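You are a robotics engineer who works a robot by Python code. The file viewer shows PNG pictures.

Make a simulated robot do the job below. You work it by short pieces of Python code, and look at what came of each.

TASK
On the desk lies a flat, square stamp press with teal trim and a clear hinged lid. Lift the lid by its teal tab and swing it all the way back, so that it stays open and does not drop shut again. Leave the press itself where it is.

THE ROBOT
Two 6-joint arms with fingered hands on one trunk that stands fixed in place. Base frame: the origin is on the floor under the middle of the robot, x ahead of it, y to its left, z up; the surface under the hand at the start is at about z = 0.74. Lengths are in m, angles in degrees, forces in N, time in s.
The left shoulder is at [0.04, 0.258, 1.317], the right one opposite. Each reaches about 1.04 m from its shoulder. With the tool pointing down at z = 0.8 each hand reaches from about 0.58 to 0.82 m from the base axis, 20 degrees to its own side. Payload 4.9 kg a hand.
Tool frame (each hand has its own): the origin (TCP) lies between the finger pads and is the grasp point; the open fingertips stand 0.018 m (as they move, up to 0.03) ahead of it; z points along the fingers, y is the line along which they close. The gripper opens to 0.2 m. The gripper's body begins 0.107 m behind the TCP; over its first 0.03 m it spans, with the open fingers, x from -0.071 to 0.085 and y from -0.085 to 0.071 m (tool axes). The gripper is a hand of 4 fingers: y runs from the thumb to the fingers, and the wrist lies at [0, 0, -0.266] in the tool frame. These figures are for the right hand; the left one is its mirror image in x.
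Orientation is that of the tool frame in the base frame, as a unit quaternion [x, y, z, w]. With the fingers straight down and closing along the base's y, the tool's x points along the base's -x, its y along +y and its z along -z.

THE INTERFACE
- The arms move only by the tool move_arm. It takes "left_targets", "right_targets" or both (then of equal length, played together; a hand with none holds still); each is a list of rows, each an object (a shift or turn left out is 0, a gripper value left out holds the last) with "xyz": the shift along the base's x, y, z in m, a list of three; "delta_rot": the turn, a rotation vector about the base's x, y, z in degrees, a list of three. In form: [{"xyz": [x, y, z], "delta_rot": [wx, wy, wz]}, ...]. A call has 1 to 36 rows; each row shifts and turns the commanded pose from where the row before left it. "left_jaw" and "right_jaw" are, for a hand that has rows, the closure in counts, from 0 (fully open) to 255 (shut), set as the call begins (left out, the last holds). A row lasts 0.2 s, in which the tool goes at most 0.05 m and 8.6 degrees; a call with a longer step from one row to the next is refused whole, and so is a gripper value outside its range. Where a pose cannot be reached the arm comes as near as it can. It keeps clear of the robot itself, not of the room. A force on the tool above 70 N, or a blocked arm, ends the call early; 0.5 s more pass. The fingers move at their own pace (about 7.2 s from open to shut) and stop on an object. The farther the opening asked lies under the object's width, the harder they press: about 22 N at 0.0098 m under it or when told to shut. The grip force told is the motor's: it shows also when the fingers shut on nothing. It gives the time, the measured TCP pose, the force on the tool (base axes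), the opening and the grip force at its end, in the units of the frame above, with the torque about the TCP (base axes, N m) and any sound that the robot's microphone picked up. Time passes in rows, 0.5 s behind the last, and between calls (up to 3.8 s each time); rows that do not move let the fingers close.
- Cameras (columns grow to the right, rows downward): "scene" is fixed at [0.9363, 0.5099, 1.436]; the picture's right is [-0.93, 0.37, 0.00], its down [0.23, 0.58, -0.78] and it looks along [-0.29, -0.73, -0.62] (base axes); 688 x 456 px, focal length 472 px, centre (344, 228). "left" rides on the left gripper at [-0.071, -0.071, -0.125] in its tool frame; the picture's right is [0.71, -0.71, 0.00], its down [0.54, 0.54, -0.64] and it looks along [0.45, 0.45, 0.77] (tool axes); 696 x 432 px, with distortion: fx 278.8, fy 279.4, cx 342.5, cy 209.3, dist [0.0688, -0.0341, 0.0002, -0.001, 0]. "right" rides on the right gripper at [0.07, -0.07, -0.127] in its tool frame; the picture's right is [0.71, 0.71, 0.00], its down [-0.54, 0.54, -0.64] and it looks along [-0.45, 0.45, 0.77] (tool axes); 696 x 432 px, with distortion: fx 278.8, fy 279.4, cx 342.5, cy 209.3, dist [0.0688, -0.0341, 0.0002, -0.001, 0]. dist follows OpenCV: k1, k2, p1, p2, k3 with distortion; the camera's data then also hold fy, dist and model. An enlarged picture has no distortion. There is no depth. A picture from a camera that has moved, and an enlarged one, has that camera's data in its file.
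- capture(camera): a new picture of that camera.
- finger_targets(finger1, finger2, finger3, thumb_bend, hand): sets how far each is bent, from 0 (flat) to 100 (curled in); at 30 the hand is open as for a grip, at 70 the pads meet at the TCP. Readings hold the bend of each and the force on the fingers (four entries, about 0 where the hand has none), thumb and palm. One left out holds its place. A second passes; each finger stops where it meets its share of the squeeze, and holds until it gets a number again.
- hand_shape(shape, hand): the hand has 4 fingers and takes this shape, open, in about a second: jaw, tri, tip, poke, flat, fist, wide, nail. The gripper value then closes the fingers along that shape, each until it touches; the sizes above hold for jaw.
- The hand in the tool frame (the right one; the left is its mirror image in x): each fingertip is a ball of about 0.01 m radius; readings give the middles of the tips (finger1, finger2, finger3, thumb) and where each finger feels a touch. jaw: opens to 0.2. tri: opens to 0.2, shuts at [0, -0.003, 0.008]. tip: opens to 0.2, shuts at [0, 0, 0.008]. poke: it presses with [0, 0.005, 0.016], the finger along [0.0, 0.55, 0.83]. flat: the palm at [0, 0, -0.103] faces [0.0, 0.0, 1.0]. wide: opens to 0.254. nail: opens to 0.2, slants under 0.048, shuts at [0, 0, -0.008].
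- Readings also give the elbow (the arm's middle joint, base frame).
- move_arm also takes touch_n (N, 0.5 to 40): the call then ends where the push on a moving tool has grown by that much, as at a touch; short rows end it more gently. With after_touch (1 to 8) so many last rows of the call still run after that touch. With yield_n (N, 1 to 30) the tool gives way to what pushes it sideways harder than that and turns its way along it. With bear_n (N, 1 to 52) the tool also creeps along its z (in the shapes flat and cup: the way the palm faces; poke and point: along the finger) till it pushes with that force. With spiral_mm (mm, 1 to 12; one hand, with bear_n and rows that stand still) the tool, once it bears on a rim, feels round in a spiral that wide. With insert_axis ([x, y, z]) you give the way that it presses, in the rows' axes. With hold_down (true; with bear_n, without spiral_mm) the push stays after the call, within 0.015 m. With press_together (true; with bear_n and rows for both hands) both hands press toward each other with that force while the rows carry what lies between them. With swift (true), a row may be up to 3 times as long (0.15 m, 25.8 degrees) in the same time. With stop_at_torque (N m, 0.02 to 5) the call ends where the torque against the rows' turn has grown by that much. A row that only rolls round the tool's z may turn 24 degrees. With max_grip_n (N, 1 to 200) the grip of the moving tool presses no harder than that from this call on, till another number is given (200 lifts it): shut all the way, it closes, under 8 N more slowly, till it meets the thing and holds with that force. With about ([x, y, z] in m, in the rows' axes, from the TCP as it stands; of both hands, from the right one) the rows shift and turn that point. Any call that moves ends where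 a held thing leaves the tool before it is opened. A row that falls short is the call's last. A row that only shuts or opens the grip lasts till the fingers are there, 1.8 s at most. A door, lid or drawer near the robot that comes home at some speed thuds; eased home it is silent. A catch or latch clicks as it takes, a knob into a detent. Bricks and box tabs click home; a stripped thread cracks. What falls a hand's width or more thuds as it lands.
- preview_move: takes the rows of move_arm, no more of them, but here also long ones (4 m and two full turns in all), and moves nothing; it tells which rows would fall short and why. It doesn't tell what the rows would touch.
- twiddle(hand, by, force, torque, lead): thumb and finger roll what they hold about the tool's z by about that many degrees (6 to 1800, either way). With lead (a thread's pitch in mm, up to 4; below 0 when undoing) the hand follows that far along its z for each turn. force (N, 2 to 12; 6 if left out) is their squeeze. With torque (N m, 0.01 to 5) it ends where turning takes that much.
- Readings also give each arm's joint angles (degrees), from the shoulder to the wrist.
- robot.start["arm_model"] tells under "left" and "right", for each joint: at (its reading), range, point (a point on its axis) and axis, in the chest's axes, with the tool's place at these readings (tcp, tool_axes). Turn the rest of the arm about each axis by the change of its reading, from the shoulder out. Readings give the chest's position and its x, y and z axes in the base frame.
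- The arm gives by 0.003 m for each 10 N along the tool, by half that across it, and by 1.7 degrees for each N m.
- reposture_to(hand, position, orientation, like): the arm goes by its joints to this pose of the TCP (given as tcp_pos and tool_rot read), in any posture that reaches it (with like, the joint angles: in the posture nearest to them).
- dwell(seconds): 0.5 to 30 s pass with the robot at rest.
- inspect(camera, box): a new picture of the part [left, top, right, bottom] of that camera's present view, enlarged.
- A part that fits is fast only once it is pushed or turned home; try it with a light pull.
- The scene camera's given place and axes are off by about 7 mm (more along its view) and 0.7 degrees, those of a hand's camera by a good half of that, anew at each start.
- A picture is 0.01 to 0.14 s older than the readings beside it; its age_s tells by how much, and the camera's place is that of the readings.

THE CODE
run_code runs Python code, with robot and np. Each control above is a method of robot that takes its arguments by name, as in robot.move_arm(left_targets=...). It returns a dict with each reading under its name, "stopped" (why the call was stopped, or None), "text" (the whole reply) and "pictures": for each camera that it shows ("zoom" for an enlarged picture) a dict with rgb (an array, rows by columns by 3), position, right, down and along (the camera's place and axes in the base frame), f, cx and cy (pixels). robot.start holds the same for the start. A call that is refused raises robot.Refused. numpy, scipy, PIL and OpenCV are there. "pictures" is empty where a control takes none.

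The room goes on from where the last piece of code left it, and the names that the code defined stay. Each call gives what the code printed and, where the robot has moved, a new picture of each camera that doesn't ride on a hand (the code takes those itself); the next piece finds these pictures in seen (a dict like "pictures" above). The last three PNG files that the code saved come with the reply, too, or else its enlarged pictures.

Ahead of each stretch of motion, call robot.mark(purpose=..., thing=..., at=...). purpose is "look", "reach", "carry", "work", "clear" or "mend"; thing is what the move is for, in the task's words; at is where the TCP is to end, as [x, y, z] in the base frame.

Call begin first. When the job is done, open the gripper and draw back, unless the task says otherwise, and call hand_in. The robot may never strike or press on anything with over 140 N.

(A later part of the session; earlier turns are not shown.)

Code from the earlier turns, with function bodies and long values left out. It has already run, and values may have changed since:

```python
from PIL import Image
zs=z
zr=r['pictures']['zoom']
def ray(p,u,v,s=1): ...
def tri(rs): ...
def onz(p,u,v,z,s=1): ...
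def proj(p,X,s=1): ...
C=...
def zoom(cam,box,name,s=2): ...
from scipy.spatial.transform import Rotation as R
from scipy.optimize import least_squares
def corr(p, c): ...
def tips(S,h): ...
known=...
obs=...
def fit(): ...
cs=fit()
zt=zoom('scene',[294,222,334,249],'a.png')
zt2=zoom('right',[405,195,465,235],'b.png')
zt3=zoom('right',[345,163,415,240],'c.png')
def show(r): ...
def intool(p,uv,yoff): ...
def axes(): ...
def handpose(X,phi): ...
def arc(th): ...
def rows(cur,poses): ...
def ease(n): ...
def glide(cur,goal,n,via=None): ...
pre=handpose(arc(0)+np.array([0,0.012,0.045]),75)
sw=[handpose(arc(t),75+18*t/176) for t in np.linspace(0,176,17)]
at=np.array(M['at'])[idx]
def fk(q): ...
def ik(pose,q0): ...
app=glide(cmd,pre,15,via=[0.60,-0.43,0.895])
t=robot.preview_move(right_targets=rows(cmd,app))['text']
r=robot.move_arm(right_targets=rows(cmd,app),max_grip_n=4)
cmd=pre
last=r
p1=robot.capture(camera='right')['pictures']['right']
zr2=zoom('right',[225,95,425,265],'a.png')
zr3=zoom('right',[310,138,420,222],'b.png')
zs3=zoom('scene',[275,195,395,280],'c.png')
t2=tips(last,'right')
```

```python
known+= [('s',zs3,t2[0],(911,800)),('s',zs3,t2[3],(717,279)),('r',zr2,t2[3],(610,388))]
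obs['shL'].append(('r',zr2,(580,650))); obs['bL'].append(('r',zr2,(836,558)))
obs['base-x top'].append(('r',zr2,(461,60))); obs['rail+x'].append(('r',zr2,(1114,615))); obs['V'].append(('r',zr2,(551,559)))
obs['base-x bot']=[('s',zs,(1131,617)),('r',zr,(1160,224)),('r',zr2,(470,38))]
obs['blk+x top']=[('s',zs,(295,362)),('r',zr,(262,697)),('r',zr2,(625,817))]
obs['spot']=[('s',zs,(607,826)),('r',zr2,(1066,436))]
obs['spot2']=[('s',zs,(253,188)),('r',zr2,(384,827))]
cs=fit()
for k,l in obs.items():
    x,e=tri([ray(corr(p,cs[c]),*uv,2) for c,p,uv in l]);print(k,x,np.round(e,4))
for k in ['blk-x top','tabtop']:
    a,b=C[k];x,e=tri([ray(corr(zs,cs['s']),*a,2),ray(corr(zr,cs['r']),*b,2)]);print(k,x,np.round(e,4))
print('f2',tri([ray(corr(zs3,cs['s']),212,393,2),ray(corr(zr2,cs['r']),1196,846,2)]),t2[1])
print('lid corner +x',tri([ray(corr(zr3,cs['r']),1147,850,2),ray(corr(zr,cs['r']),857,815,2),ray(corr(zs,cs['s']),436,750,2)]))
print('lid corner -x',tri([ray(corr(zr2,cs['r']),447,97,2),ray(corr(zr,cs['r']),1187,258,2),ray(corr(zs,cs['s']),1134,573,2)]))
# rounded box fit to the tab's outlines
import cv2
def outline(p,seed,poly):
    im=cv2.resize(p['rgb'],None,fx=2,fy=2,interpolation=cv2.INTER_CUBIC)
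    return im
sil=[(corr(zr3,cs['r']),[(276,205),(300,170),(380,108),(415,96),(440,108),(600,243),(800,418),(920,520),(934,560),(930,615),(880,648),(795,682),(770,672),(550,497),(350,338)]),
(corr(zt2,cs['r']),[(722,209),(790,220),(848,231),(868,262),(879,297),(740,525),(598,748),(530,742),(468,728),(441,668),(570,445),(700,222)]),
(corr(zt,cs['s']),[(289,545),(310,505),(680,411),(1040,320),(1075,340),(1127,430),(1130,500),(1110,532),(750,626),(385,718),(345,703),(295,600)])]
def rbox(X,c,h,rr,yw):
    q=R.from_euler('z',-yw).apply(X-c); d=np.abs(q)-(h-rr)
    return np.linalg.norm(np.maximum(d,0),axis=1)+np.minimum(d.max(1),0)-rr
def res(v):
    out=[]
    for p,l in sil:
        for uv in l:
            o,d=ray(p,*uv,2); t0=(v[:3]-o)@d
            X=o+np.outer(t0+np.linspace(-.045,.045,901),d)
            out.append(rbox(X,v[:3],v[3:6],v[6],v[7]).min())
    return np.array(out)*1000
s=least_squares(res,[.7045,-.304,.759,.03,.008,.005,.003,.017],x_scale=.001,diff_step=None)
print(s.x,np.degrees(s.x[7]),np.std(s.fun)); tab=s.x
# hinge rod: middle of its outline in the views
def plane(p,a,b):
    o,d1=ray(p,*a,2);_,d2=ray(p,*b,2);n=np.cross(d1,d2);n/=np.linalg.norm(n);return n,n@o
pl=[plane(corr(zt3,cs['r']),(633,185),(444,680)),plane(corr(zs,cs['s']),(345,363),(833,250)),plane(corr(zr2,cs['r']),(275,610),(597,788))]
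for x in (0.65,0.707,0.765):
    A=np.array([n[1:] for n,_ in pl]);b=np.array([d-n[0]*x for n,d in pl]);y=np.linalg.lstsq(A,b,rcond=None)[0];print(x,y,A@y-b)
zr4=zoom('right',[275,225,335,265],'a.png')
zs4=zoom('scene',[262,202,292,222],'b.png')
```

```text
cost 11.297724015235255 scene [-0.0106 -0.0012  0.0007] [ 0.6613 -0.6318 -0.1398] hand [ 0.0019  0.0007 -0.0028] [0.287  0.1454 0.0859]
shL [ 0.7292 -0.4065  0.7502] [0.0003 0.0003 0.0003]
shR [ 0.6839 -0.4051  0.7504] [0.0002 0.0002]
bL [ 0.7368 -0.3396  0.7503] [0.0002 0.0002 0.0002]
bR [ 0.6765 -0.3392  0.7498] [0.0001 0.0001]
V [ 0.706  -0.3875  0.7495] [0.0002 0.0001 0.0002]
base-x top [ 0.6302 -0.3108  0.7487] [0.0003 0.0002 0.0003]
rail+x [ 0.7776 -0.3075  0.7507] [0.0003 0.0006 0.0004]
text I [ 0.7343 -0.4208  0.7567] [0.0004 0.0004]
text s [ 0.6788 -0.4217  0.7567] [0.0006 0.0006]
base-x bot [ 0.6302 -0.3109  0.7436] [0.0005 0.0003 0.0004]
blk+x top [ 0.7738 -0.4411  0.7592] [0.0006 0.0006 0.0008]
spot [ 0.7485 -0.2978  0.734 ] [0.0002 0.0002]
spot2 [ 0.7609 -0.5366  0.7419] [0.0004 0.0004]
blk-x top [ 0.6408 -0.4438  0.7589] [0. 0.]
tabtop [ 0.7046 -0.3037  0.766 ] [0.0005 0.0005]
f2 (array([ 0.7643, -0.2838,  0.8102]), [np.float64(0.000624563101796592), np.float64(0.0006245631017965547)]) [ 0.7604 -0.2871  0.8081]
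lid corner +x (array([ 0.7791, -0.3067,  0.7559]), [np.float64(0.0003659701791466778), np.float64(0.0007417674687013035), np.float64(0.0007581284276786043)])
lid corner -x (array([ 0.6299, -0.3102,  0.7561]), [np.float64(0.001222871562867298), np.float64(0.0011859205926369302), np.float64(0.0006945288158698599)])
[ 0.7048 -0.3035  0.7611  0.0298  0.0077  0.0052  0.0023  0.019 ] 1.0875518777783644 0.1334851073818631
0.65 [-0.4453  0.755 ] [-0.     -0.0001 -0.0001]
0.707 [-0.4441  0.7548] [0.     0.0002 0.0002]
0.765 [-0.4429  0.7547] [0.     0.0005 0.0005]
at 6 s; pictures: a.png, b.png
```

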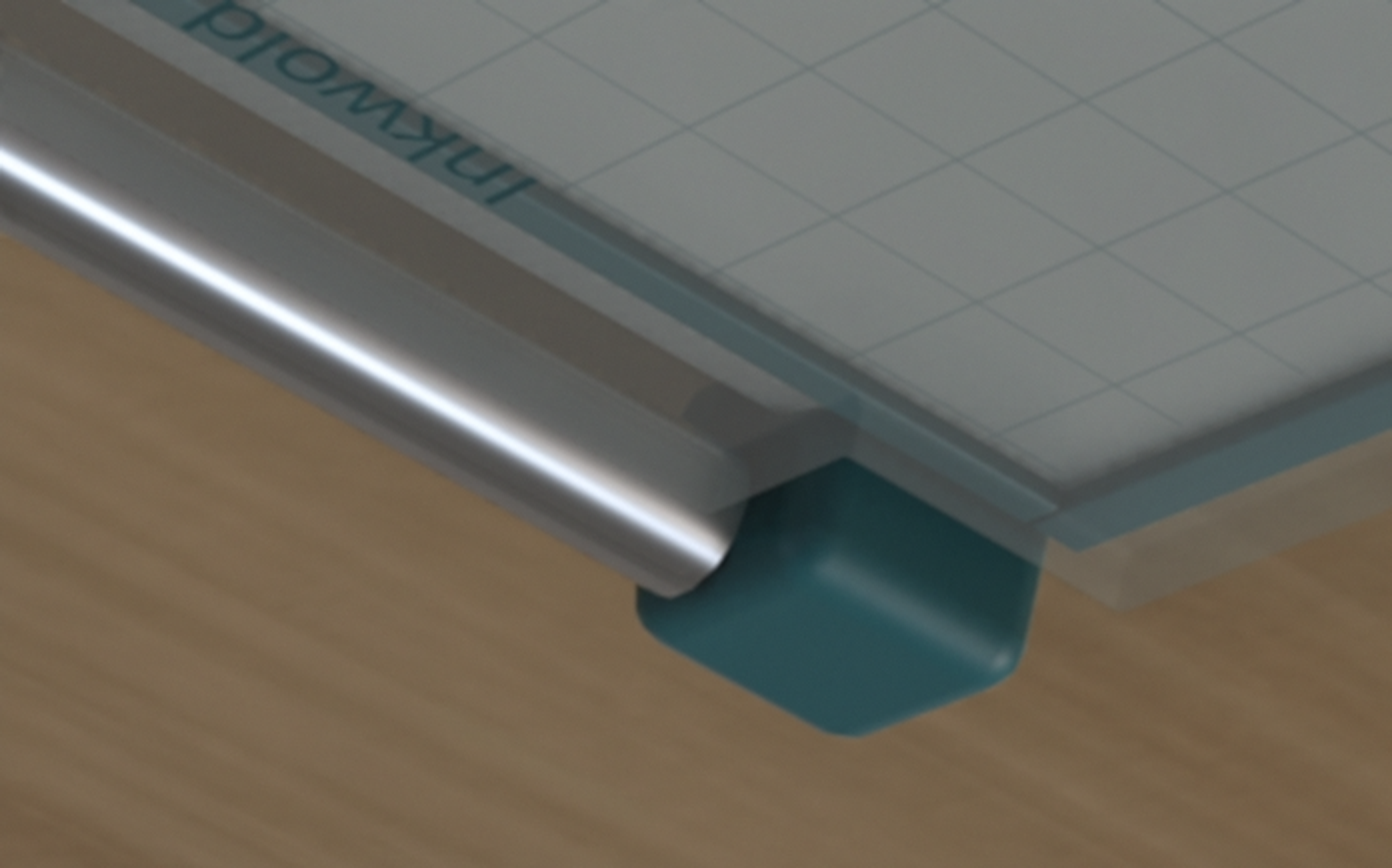

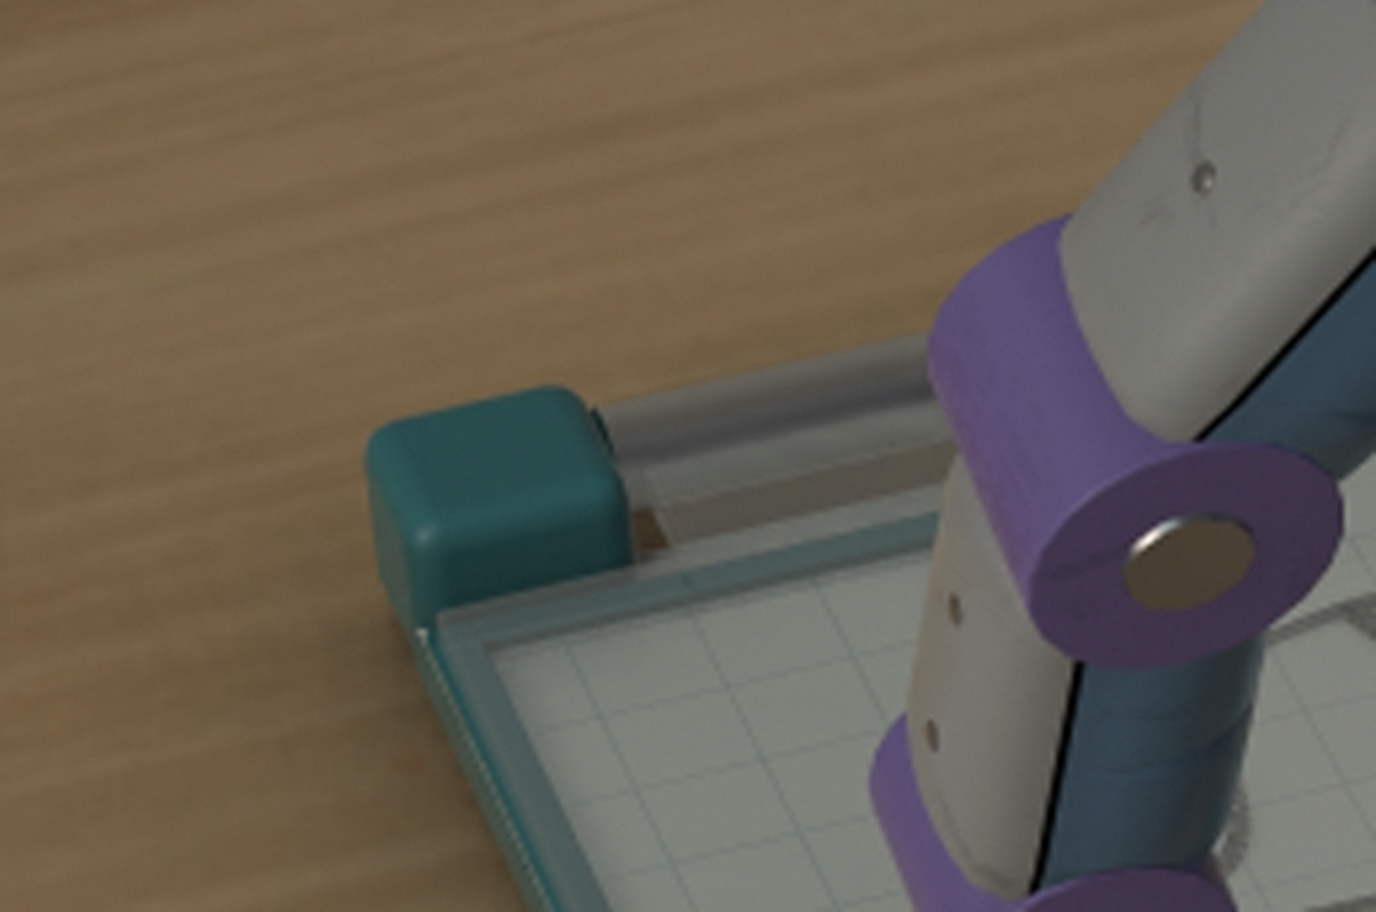

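```python
r=robot.finger_targets(thumb_bend=72,hand='right'); show(r); last=r
print(robot.preview_move(right_targets=[{'xyz':[0,0,0]}])['text'])
def overlay(cam,box,name,r,extra=[]):
    z=robot.inspect(camera=cam, box=box)['pictures']['zoom']
    zc=corr(z,cs['s' if cam=='scene' else 'r'])
    im=cv2.resize(z['rgb'],None,fx=2,fy=2,interpolation=cv2.INTER_CUBIC)
    for X in tips(r,'right'):
        d=X-zc['position'];L=np.linalg.norm(d);d/=L
        if d@zc['along']<.2: continue
        e1=np.cross(d,[0,0,1]);e1/=np.linalg.norm(e1);e2=np.cross(d,e1)
        for t in np.linspace(0,2*np.pi,40):
            uv=proj(zc,X+.01*(np.cos(t)*e1+np.sin(t)*e2),2); cv2.circle(im,tuple(int(v) for v in uv),1,(255,255,0),-1)
    for X in extra:
        cv2.circle(im,tuple(int(v) for v in proj(zc,X,2)),3,(255,0,0),-1)
    Image.fromarray(im).save(name); return z
o1=overlay('right',[270,135,480,300],'a.png',r)
o2=overlay('scene',[275,195,375,261],'b.png',r)
```

```text
stopped None t 7.0
  right_tcp_pos [0.6732, -0.2877, 0.8127]
  right_tool_rot [0.691, 0.71, -0.07, 0.114]
  right_wrist_force [0.6, -0.1, -0.1]
  right_mean force [0.17, 0.2, -0.24]
  right_torque [-0.01, -0.02, -0.02]
  right_width 0.1327
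  right_finger_force 0.0
  right_shape fingers
  right_bend [0.0, 39.0, 0.0, 70.0]
  right_finger forces [0.0, 0.1, 0.1, 0.0, 0.0, 0.0]
  right_fingertips [[0.1464, -0.0004, -0.013], [-0.0001, 0.0869, 0.0099], [-0.1461, 0.0005, -0.0128], [-0.0006, -0.0107, 0.0078]]
  right_joint angles [31.4, -4.2, 0.0, 70.9, 23.4, -122.1, 39.1]
  right_elbow [0.2622, -0.23, 1.0138]
every row is in reach
right fingertips at the last pose, as now bent (base frame): [[0.671, -0.143, 0.788], [0.762, -0.287, 0.809], [0.676, -0.425, 0.864], [0.664, -0.29, 0.805]]
at 7 s; pictures: scene, a.png, b.png
```

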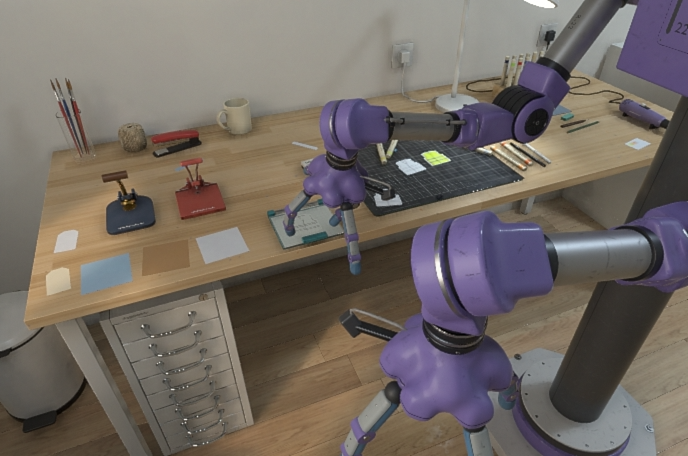

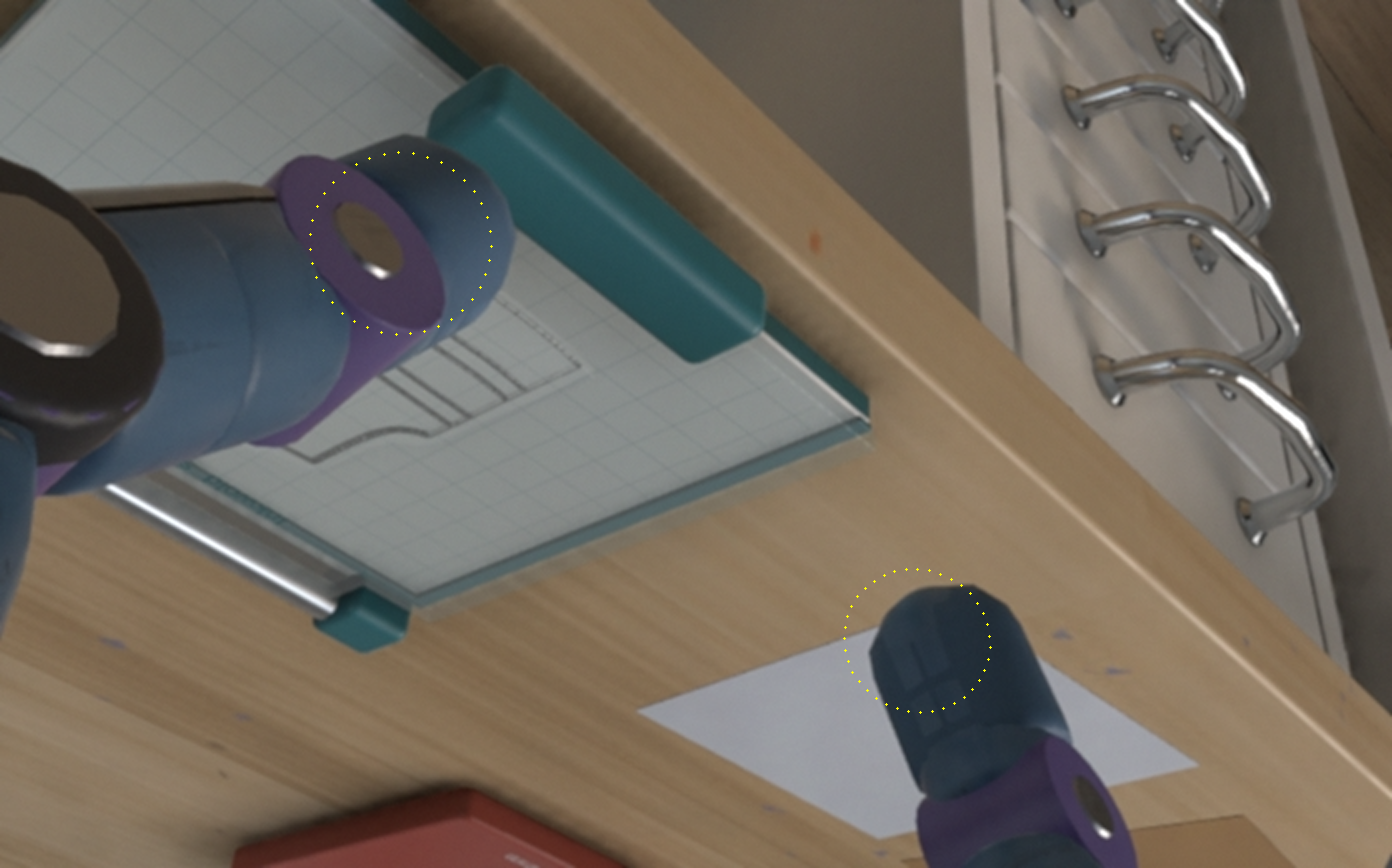

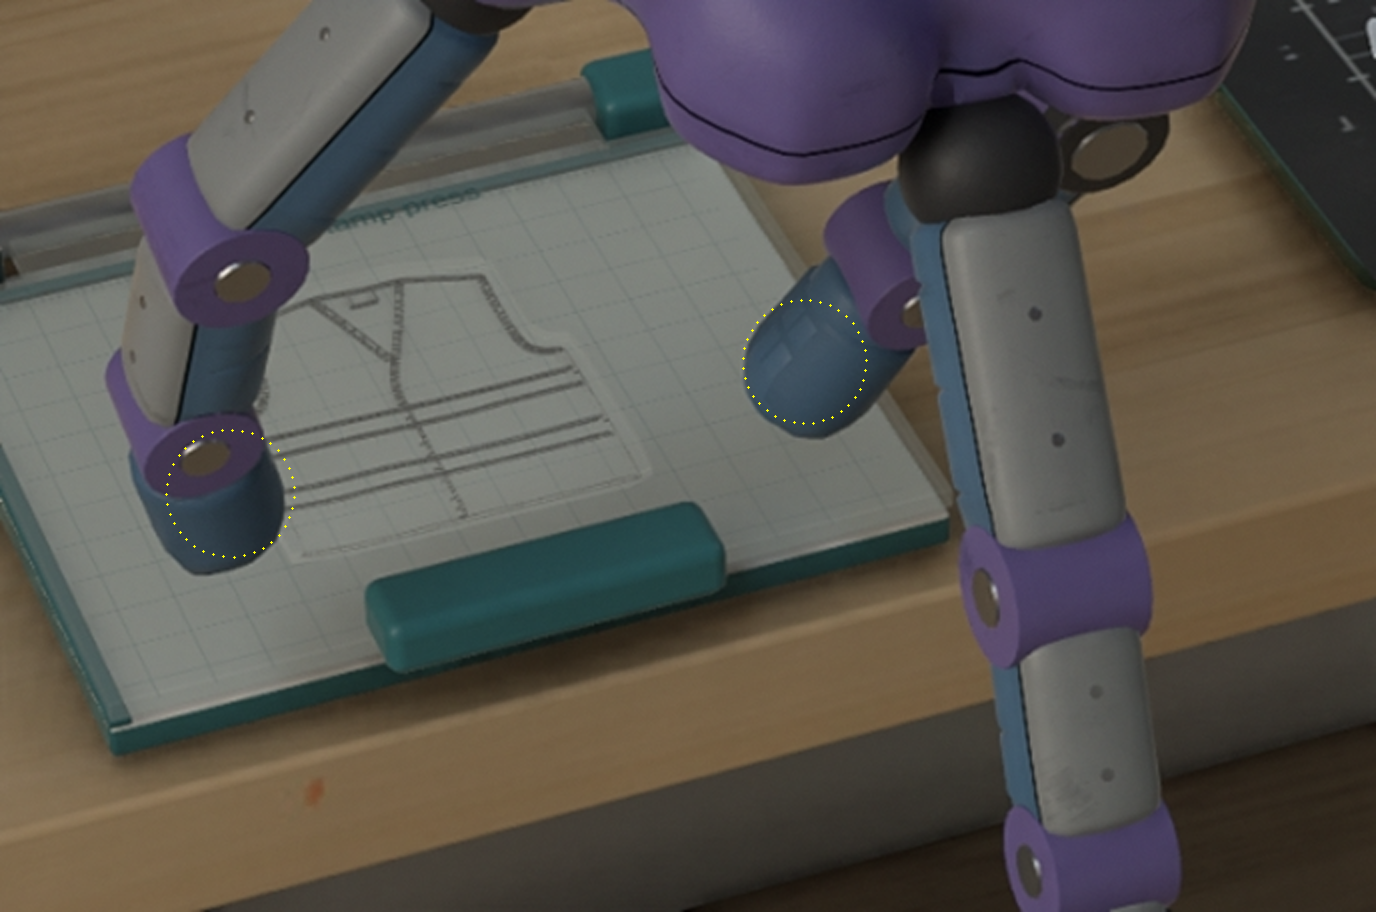

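```python
def totool(X,r):
    return R.from_quat(r['right_tool_rot']).inv().apply(X-np.array(r['right_tcp_pos']))
for k,a,b in [('f2 distal pin',(206,458),(1092,805)),('thumb distal pin',(925,310),(369,239)),('thumb mid pin',(1109,150),(28,275))]:
    x,e=tri([ray(corr(o2,cs['s']),*a,2),ray(corr(o1,cs['r']),*b,2)]);print(k,totool(x,last),e)
print(tips(last,'right'))
o3=overlay('right',[385,235,475,305],'a.png',last)
# reach at the end of the swing
yaw=np.radians(1.15); H=np.array([0.7076,-0.4441,0.7548]); rc,nc=0.144,0.007
pc=np.array([0,0.031,0.0088])
for lam in (1.0,1.5,2.5):
  for th,phi in ((170,90),(175,90),(170,94),(175,94),(175,87)):
    q,e=ik(handpose(arc(th),phi),np.array([47,28,36,53,-101,7.]));print(lam,th,phi,q.round(),round(e,4))
```

```text
f2 distal pin [ 0.0127  0.0972 -0.0183] [np.float64(0.0004846338268868619), np.float64(0.00048463382688674787)]
thumb distal pin [ 0.0113 -0.023  -0.0159] [np.float64(0.0005517630584386882), np.float64(0.0005517630584386352)]
thumb mid pin [ 0.0113 -0.0494 -0.0476] [np.float64(0.001015939589299858), np.float64(0.001015939589299755)]
[array([ 0.6692, -0.143 ,  0.7873]), array([ 0.7605, -0.2873,  0.8082]), array([ 0.6756, -0.4255,  0.8629]), array([ 0.663 , -0.2907,  0.8047])]
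1.0 170 90 [ 51.  26.  28.  47. -97.   5.] 0.0
1.0 175 90 [ 53.  26.  22.  44. -93.   2.] 0.0
1.0 170 94 [ 59.  27.  13.  45. -91.  -2.] 0.0
1.0 175 94 [ 60.  27.  10.  44. -88.  -4.] 0.0036
1.0 175 87 [ 50.  25.  29.  43. -95.   5.] 0.0
1.5 170 90 [ 50.  27.  29.  47. -97.   5.] 0.0
1.5 175 90 [ 52.  26.  24.  45. -93.   2.] 0.0
1.5 170 94 [ 56.  27.  18.  48. -94.  -0.] 0.0
1.5 175 94 [ 60.  27.  10.  44. -87.  -5.] 0.0022
1.5 175 87 [ 49.  26.  30.  43. -95.   6.] 0.0
2.5 170 90 [ 48.  27.  32.  49. -98.   6.] 0.0
2.5 175 90 [ 50.  27.  28.  47. -94.   3.] 0.0
2.5 170 94 [ 53.  28.  24.  50. -95.   1.] 0.0
2.5 175 94 [ 57.  27.  15.  46. -89.  -3.] 0.0
2.5 175 87 [ 47.  26.  33.  45. -95.   6.] 0.0
at 7 s; pictures: a.png
```

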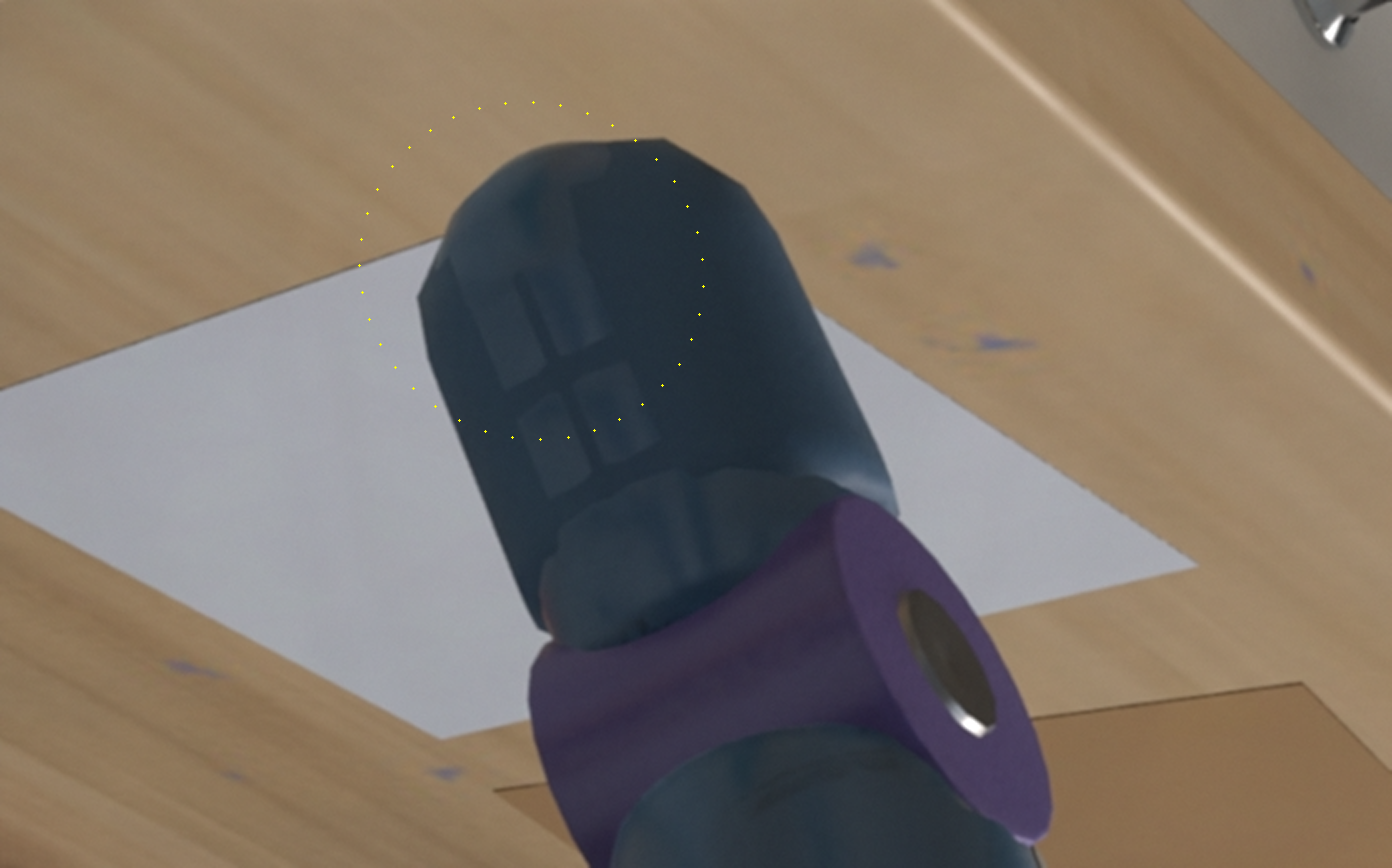

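```python
lam=1.0; pc=np.array([0.0003,0.0323,0.008]); rc,nc=0.1438,0.007
bias=np.array(last['right_tcp_pos'])-cmd[0]; print(bias)
g=handpose(arc(0),75); print(g[0],arc(0))
goal=(g[0]-bias*0.7,g[1])
robot.mark(purpose='reach',thing='teal tab of the stamp press lid',at=[float(v) for v in g[0]])
r=robot.move_arm(right_targets=rows(cmd,glide(cmd,goal,10)),touch_n=4,max_grip_n=4); show(r); last=r; cmd=goal
def pinchpos(r): return np.array(r['right_tcp_pos'])+R.from_quat(r['right_tool_rot']).apply(pc)
print(pinchpos(r),tips(r,'right'))
o1=overlay('right',[270,120,470,290],'a.png',r,[arc(0)+axes()[0]*.03,arc(0)-axes()[0]*.03])
o2=overlay('scene',[280,205,360,258],'b.png',r,[arc(0)+axes()[0]*.03,arc(0)-axes()[0]*.03])
```

```text
[-0.0011 -0.0004 -0.0016]
[ 0.6723 -0.2993  0.7691] [ 0.7047 -0.3003  0.7618]
stopped stopped in row 10 (right hand): the force on the tool changed by as much as was asked; the commanded pose now lies on the row's line, as far along as the tool got t 9.8
  right_tcp_pos [0.6718, -0.2978, 0.7737]
  right_tool_rot [0.693, 0.709, -0.084, 0.103]
  right_wrist_force [-1.4, 0.1, 0.1]
  right_torque [0.0, 0.03, 0.02]
  right_width 0.132
  right_finger_force 0.5
  right_shape fingers
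  right_bend [0.0, 39.0, 0.0, 72.0]
  right_finger forces [0.0, 0.0, 0.0, 0.0, 0.9, 0.0]
  right_fingertips [[0.1464, -0.0004, -0.013], [-0.0001, 0.0869, 0.0099], [-0.1461, 0.0005, -0.0128], [-0.0005, -0.0065, 0.0057]]
  right_touch [None, None, None, [0.0012, 0.002, 0.0095]]
  right_joint angles [32.3, -3.0, 0.0, 63.9, 21.1, -116.4, 37.4]
  right_elbow [0.2698, -0.2371, 1.0185]
[ 0.7043 -0.2988  0.7667] [array([ 0.6683, -0.1532,  0.7478]), array([ 0.7589, -0.2982,  0.7662]), array([ 0.6747, -0.4354,  0.8244]), array([ 0.6655, -0.2999,  0.7682])]
at 10 s; pictures: scene, a.png, b.png
```

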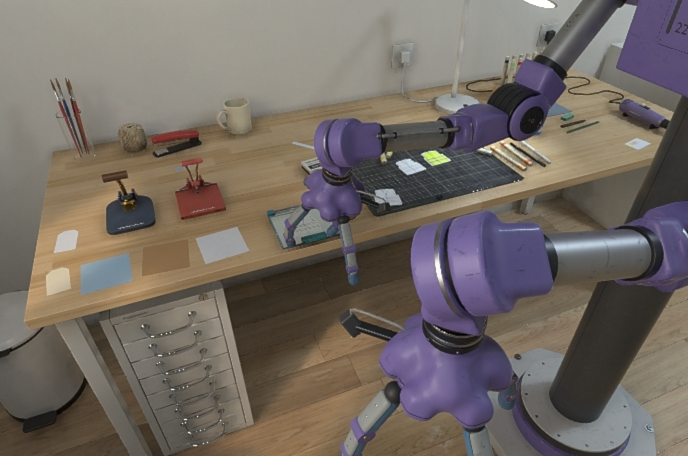

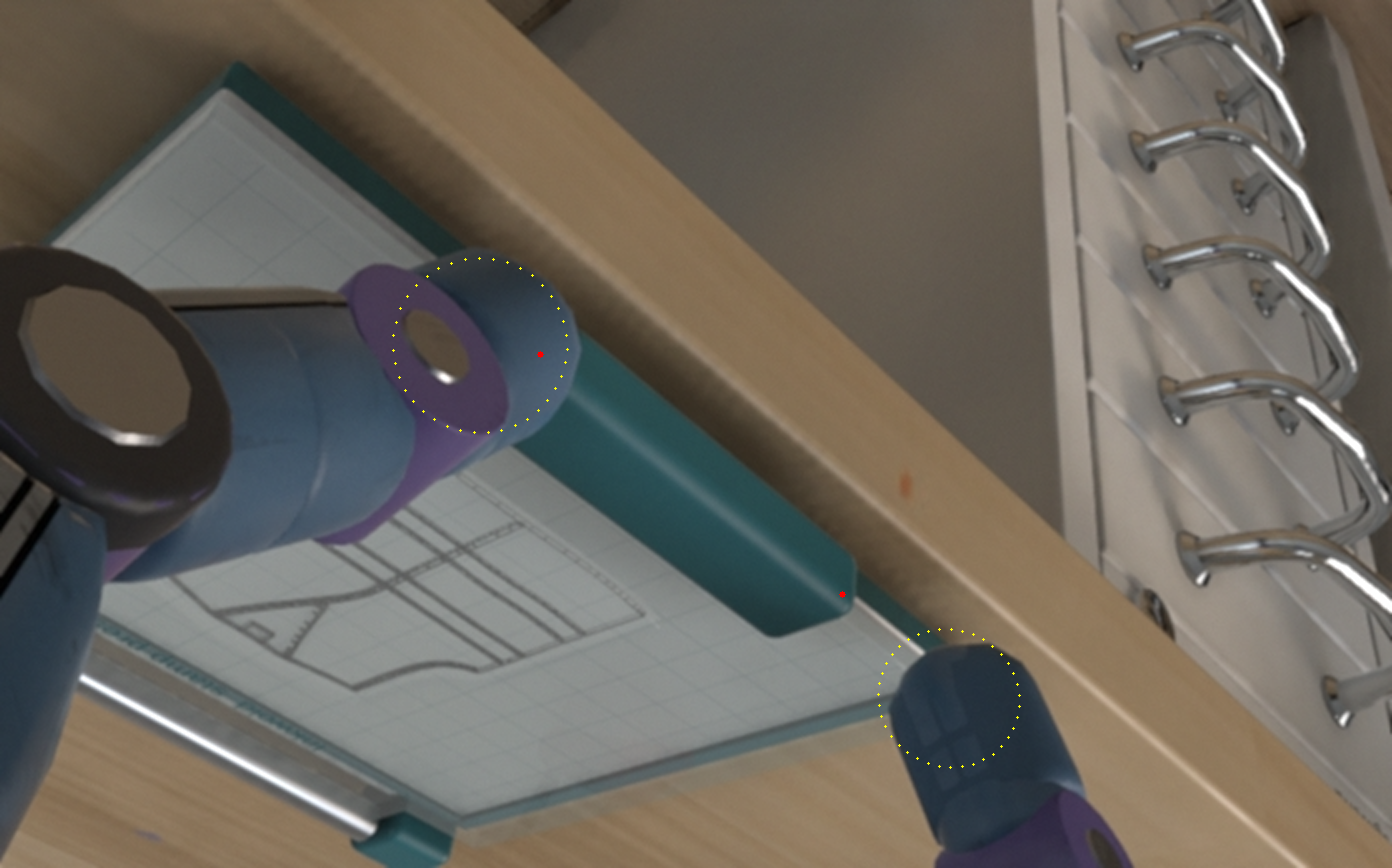

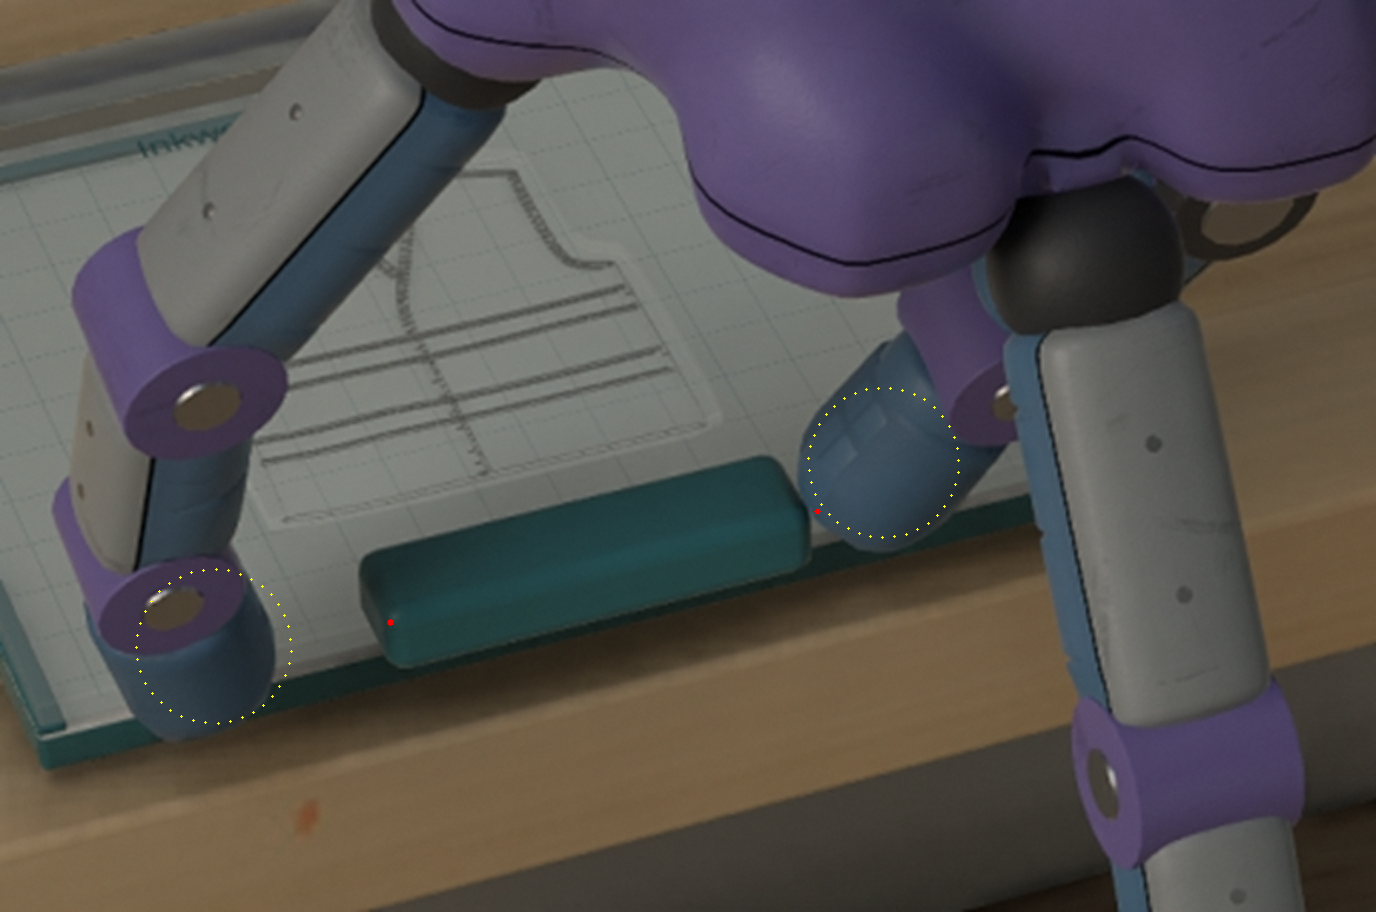

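```python
def meas(r): return np.array(r['right_tcp_pos']),R.from_quat(r['right_tool_rot'])
lam=2.5; pc=np.array([0.0,0.0362,0.0072])
g=handpose(arc(0),75); cur=meas(last); print(g[0]-cur[0],np.degrees((g[1]*cur[1].inv()).as_rotvec()))
robot.mark(purpose='reach',thing='teal tab of the stamp press lid',at=[float(v) for v in g[0]])
via=np.array([g[0][0],cur[0][1],cur[0][2]-0.001])
r=robot.move_arm(right_targets=rows(cur,glide(cur,g,4,via=via)),touch_n=6,max_grip_n=4); show(r); last=r
print(pinchpos(r),arc(0),tips(r,'right'))
o1=overlay('right',[270,120,470,290],'a.png',r,[arc(0)+axes()[0]*.03,arc(0)-axes()[0]*.03])
o2=overlay('scene',[280,205,360,258],'b.png',r,[arc(0)+axes()[0]*.03,arc(0)-axes()[0]*.03])
```

```text
[-0.0036 -0.0018 -0.0065] [ 0.2288 -1.0545  0.3154]
stopped None t 11.0
  right_tcp_pos [0.668, -0.2998, 0.7663]
  right_tool_rot [0.693, 0.709, -0.078, 0.105]
  right_wrist_force [-0.1, 1.2, 1.4]
  right_torque [0.04, -0.01, -0.01]
  right_width 0.1319
  right_finger_force 0.7
  right_shape fingers
  right_bend [0.0, 39.0, 0.0, 72.0]
  right_finger forces [0.0, 0.1, 0.0, 0.0, 1.4, 0.1]
  right_fingertips [[0.1464, -0.0004, -0.013], [-0.0001, 0.0869, 0.0099], [-0.1461, 0.0005, -0.0128], [-0.0001, -0.0057, 0.0051]]
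  right_touch [None, None, None, [-0.0058, -0.0067, 0.0177]]
  right_joint angles [30.9, -2.6, 0.0, 65.3, 21.0, -115.3, 36.8]
  right_elbow [0.2572, -0.2405, 1.0138]
[ 0.7045 -0.3007  0.7606] [ 0.7047 -0.3003  0.7618] [array([ 0.6645, -0.155 ,  0.7412]), array([ 0.7552, -0.3001,  0.7598]), array([ 0.6705, -0.4377,  0.8162]), array([ 0.6625, -0.3014,  0.7612])]
at 11 s; pictures: scene, a.png, b.png
```

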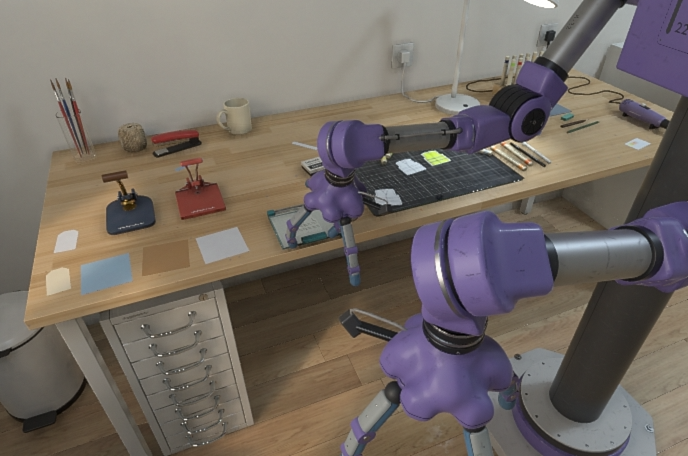

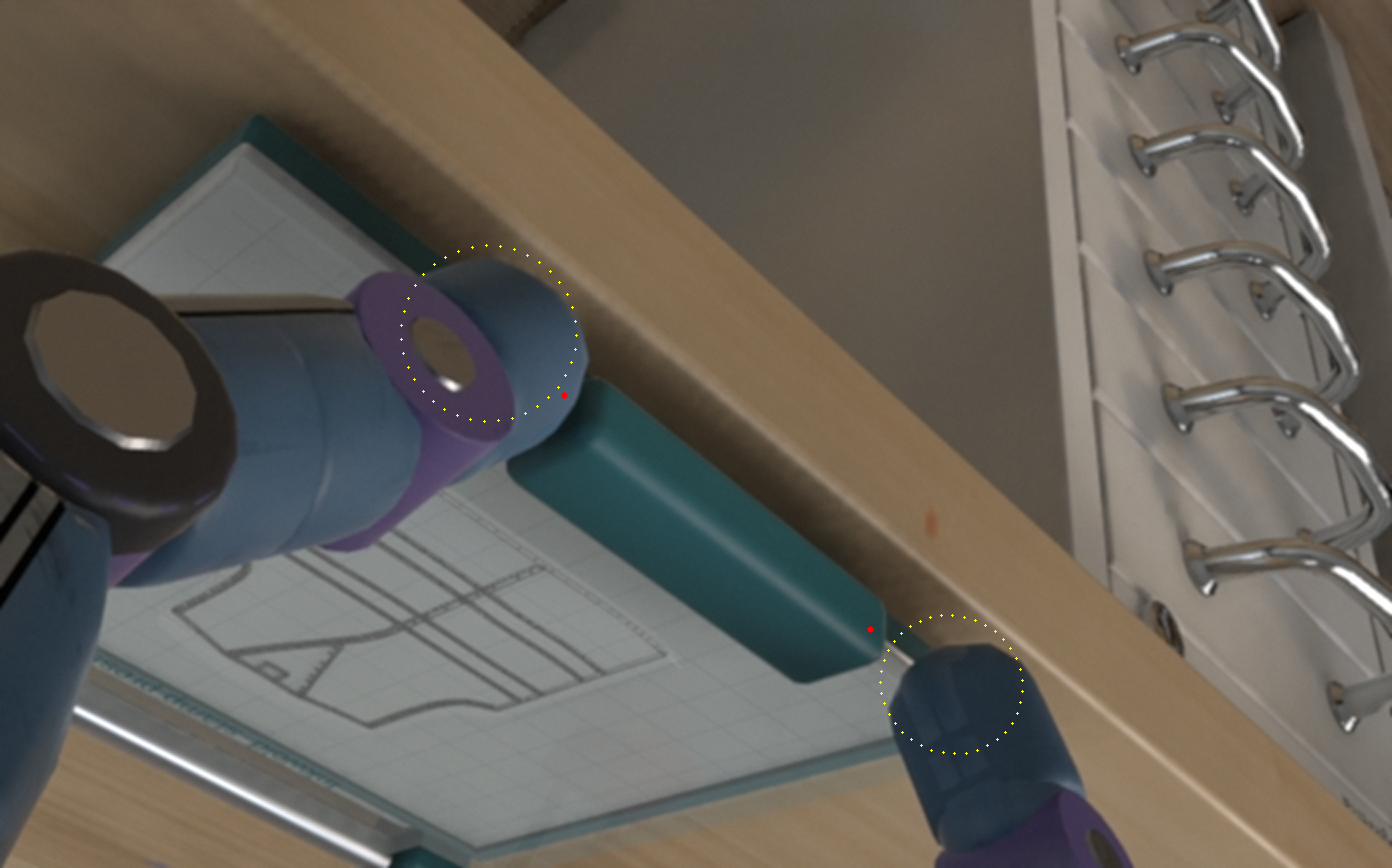

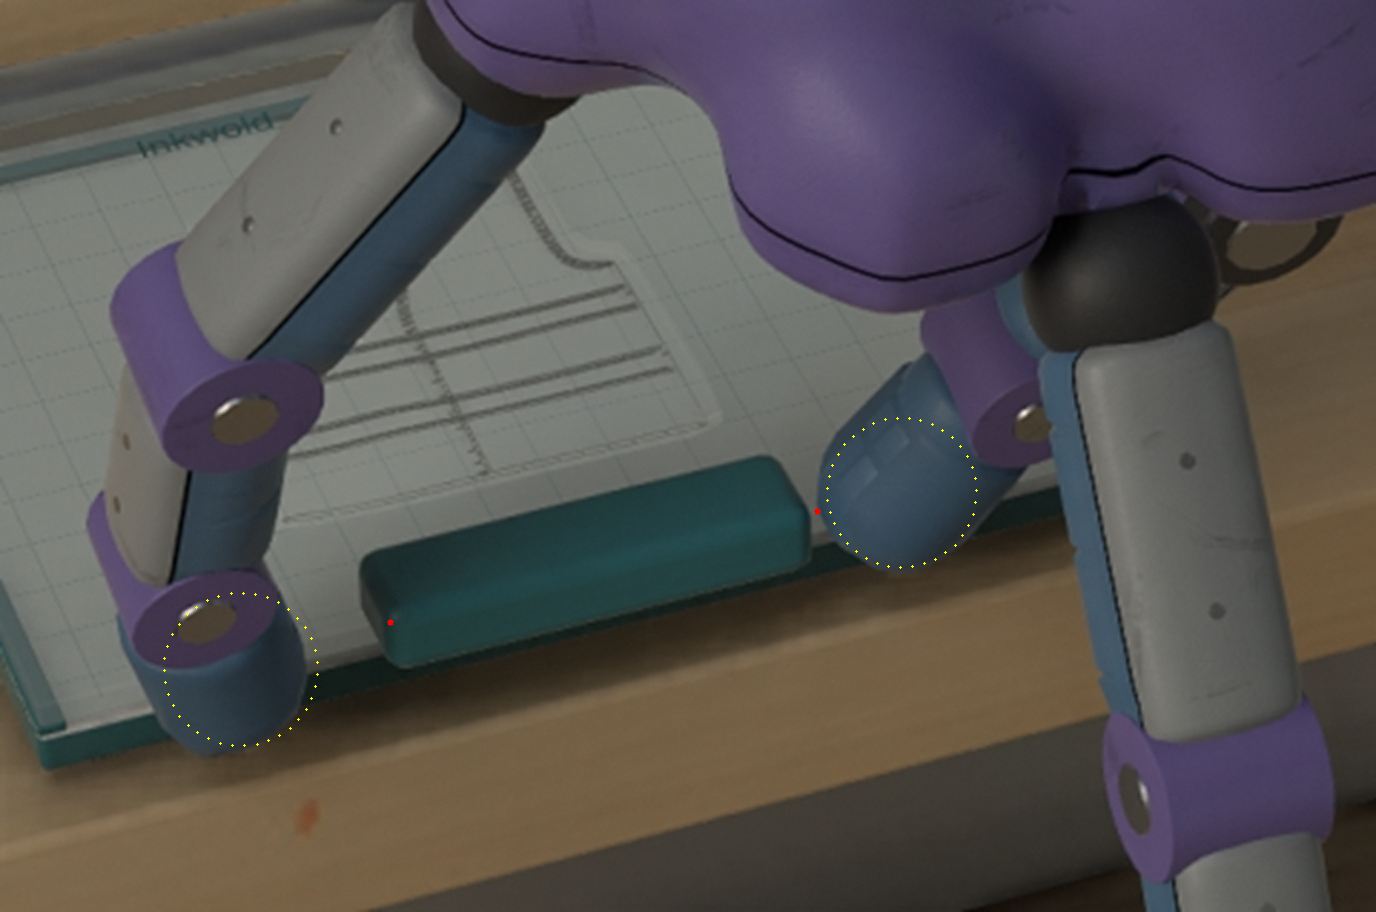

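```python
r=robot.finger_targets(finger2=53,thumb_bend=74,hand='right'); show(r); last=r
print(pinchpos(r),arc(0),tips(r,'right'))
o1=overlay('right',[270,120,470,290],'a.png',r,[arc(0)+axes()[0]*.03,arc(0)-axes()[0]*.03])
o2=overlay('scene',[280,205,360,258],'b.png',r,[arc(0)+axes()[0]*.03,arc(0)-axes()[0]*.03])
```

```text
stopped None t 12.3
  right_tcp_pos [0.668, -0.3003, 0.7662]
  right_tool_rot [0.693, 0.709, -0.079, 0.105]
  right_wrist_force [1.0, 0.8, -0.5]
  right_mean force [-0.26, 0.78, -0.13]
  right_torque [0.04, 0.02, 0.0]
  right_width 0.1315
  right_finger_force 0.2
  right_shape fingers
  right_bend [0.0, 43.0, 0.0, 72.0]
  right_finger forces [0.0, 0.2, 0.1, 0.0, 0.6, 0.0]
  right_fingertips [[0.1464, -0.0004, -0.013], [0.0, 0.0762, 0.0113], [-0.1461, 0.0005, -0.0128], [-0.0002, -0.0046, 0.0035]]
  right_touch [None, [0.0, 0.0668, 0.0093], None, [-0.0058, -0.004, 0.0162]]
  right_joint angles [30.8, -2.6, 0.0, 65.3, 21.0, -115.2, 36.7]
  right_elbow [0.2572, -0.2405, 1.0138]
[ 0.7044 -0.3012  0.7605] [ 0.7047 -0.3003  0.7618] [array([ 0.6645, -0.1556,  0.7409]), array([ 0.7446, -0.3011,  0.7578]), array([ 0.6706, -0.4381,  0.8163]), array([ 0.6635, -0.3015,  0.7627])]
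at 12 s; pictures: scene, a.png, b.png
```

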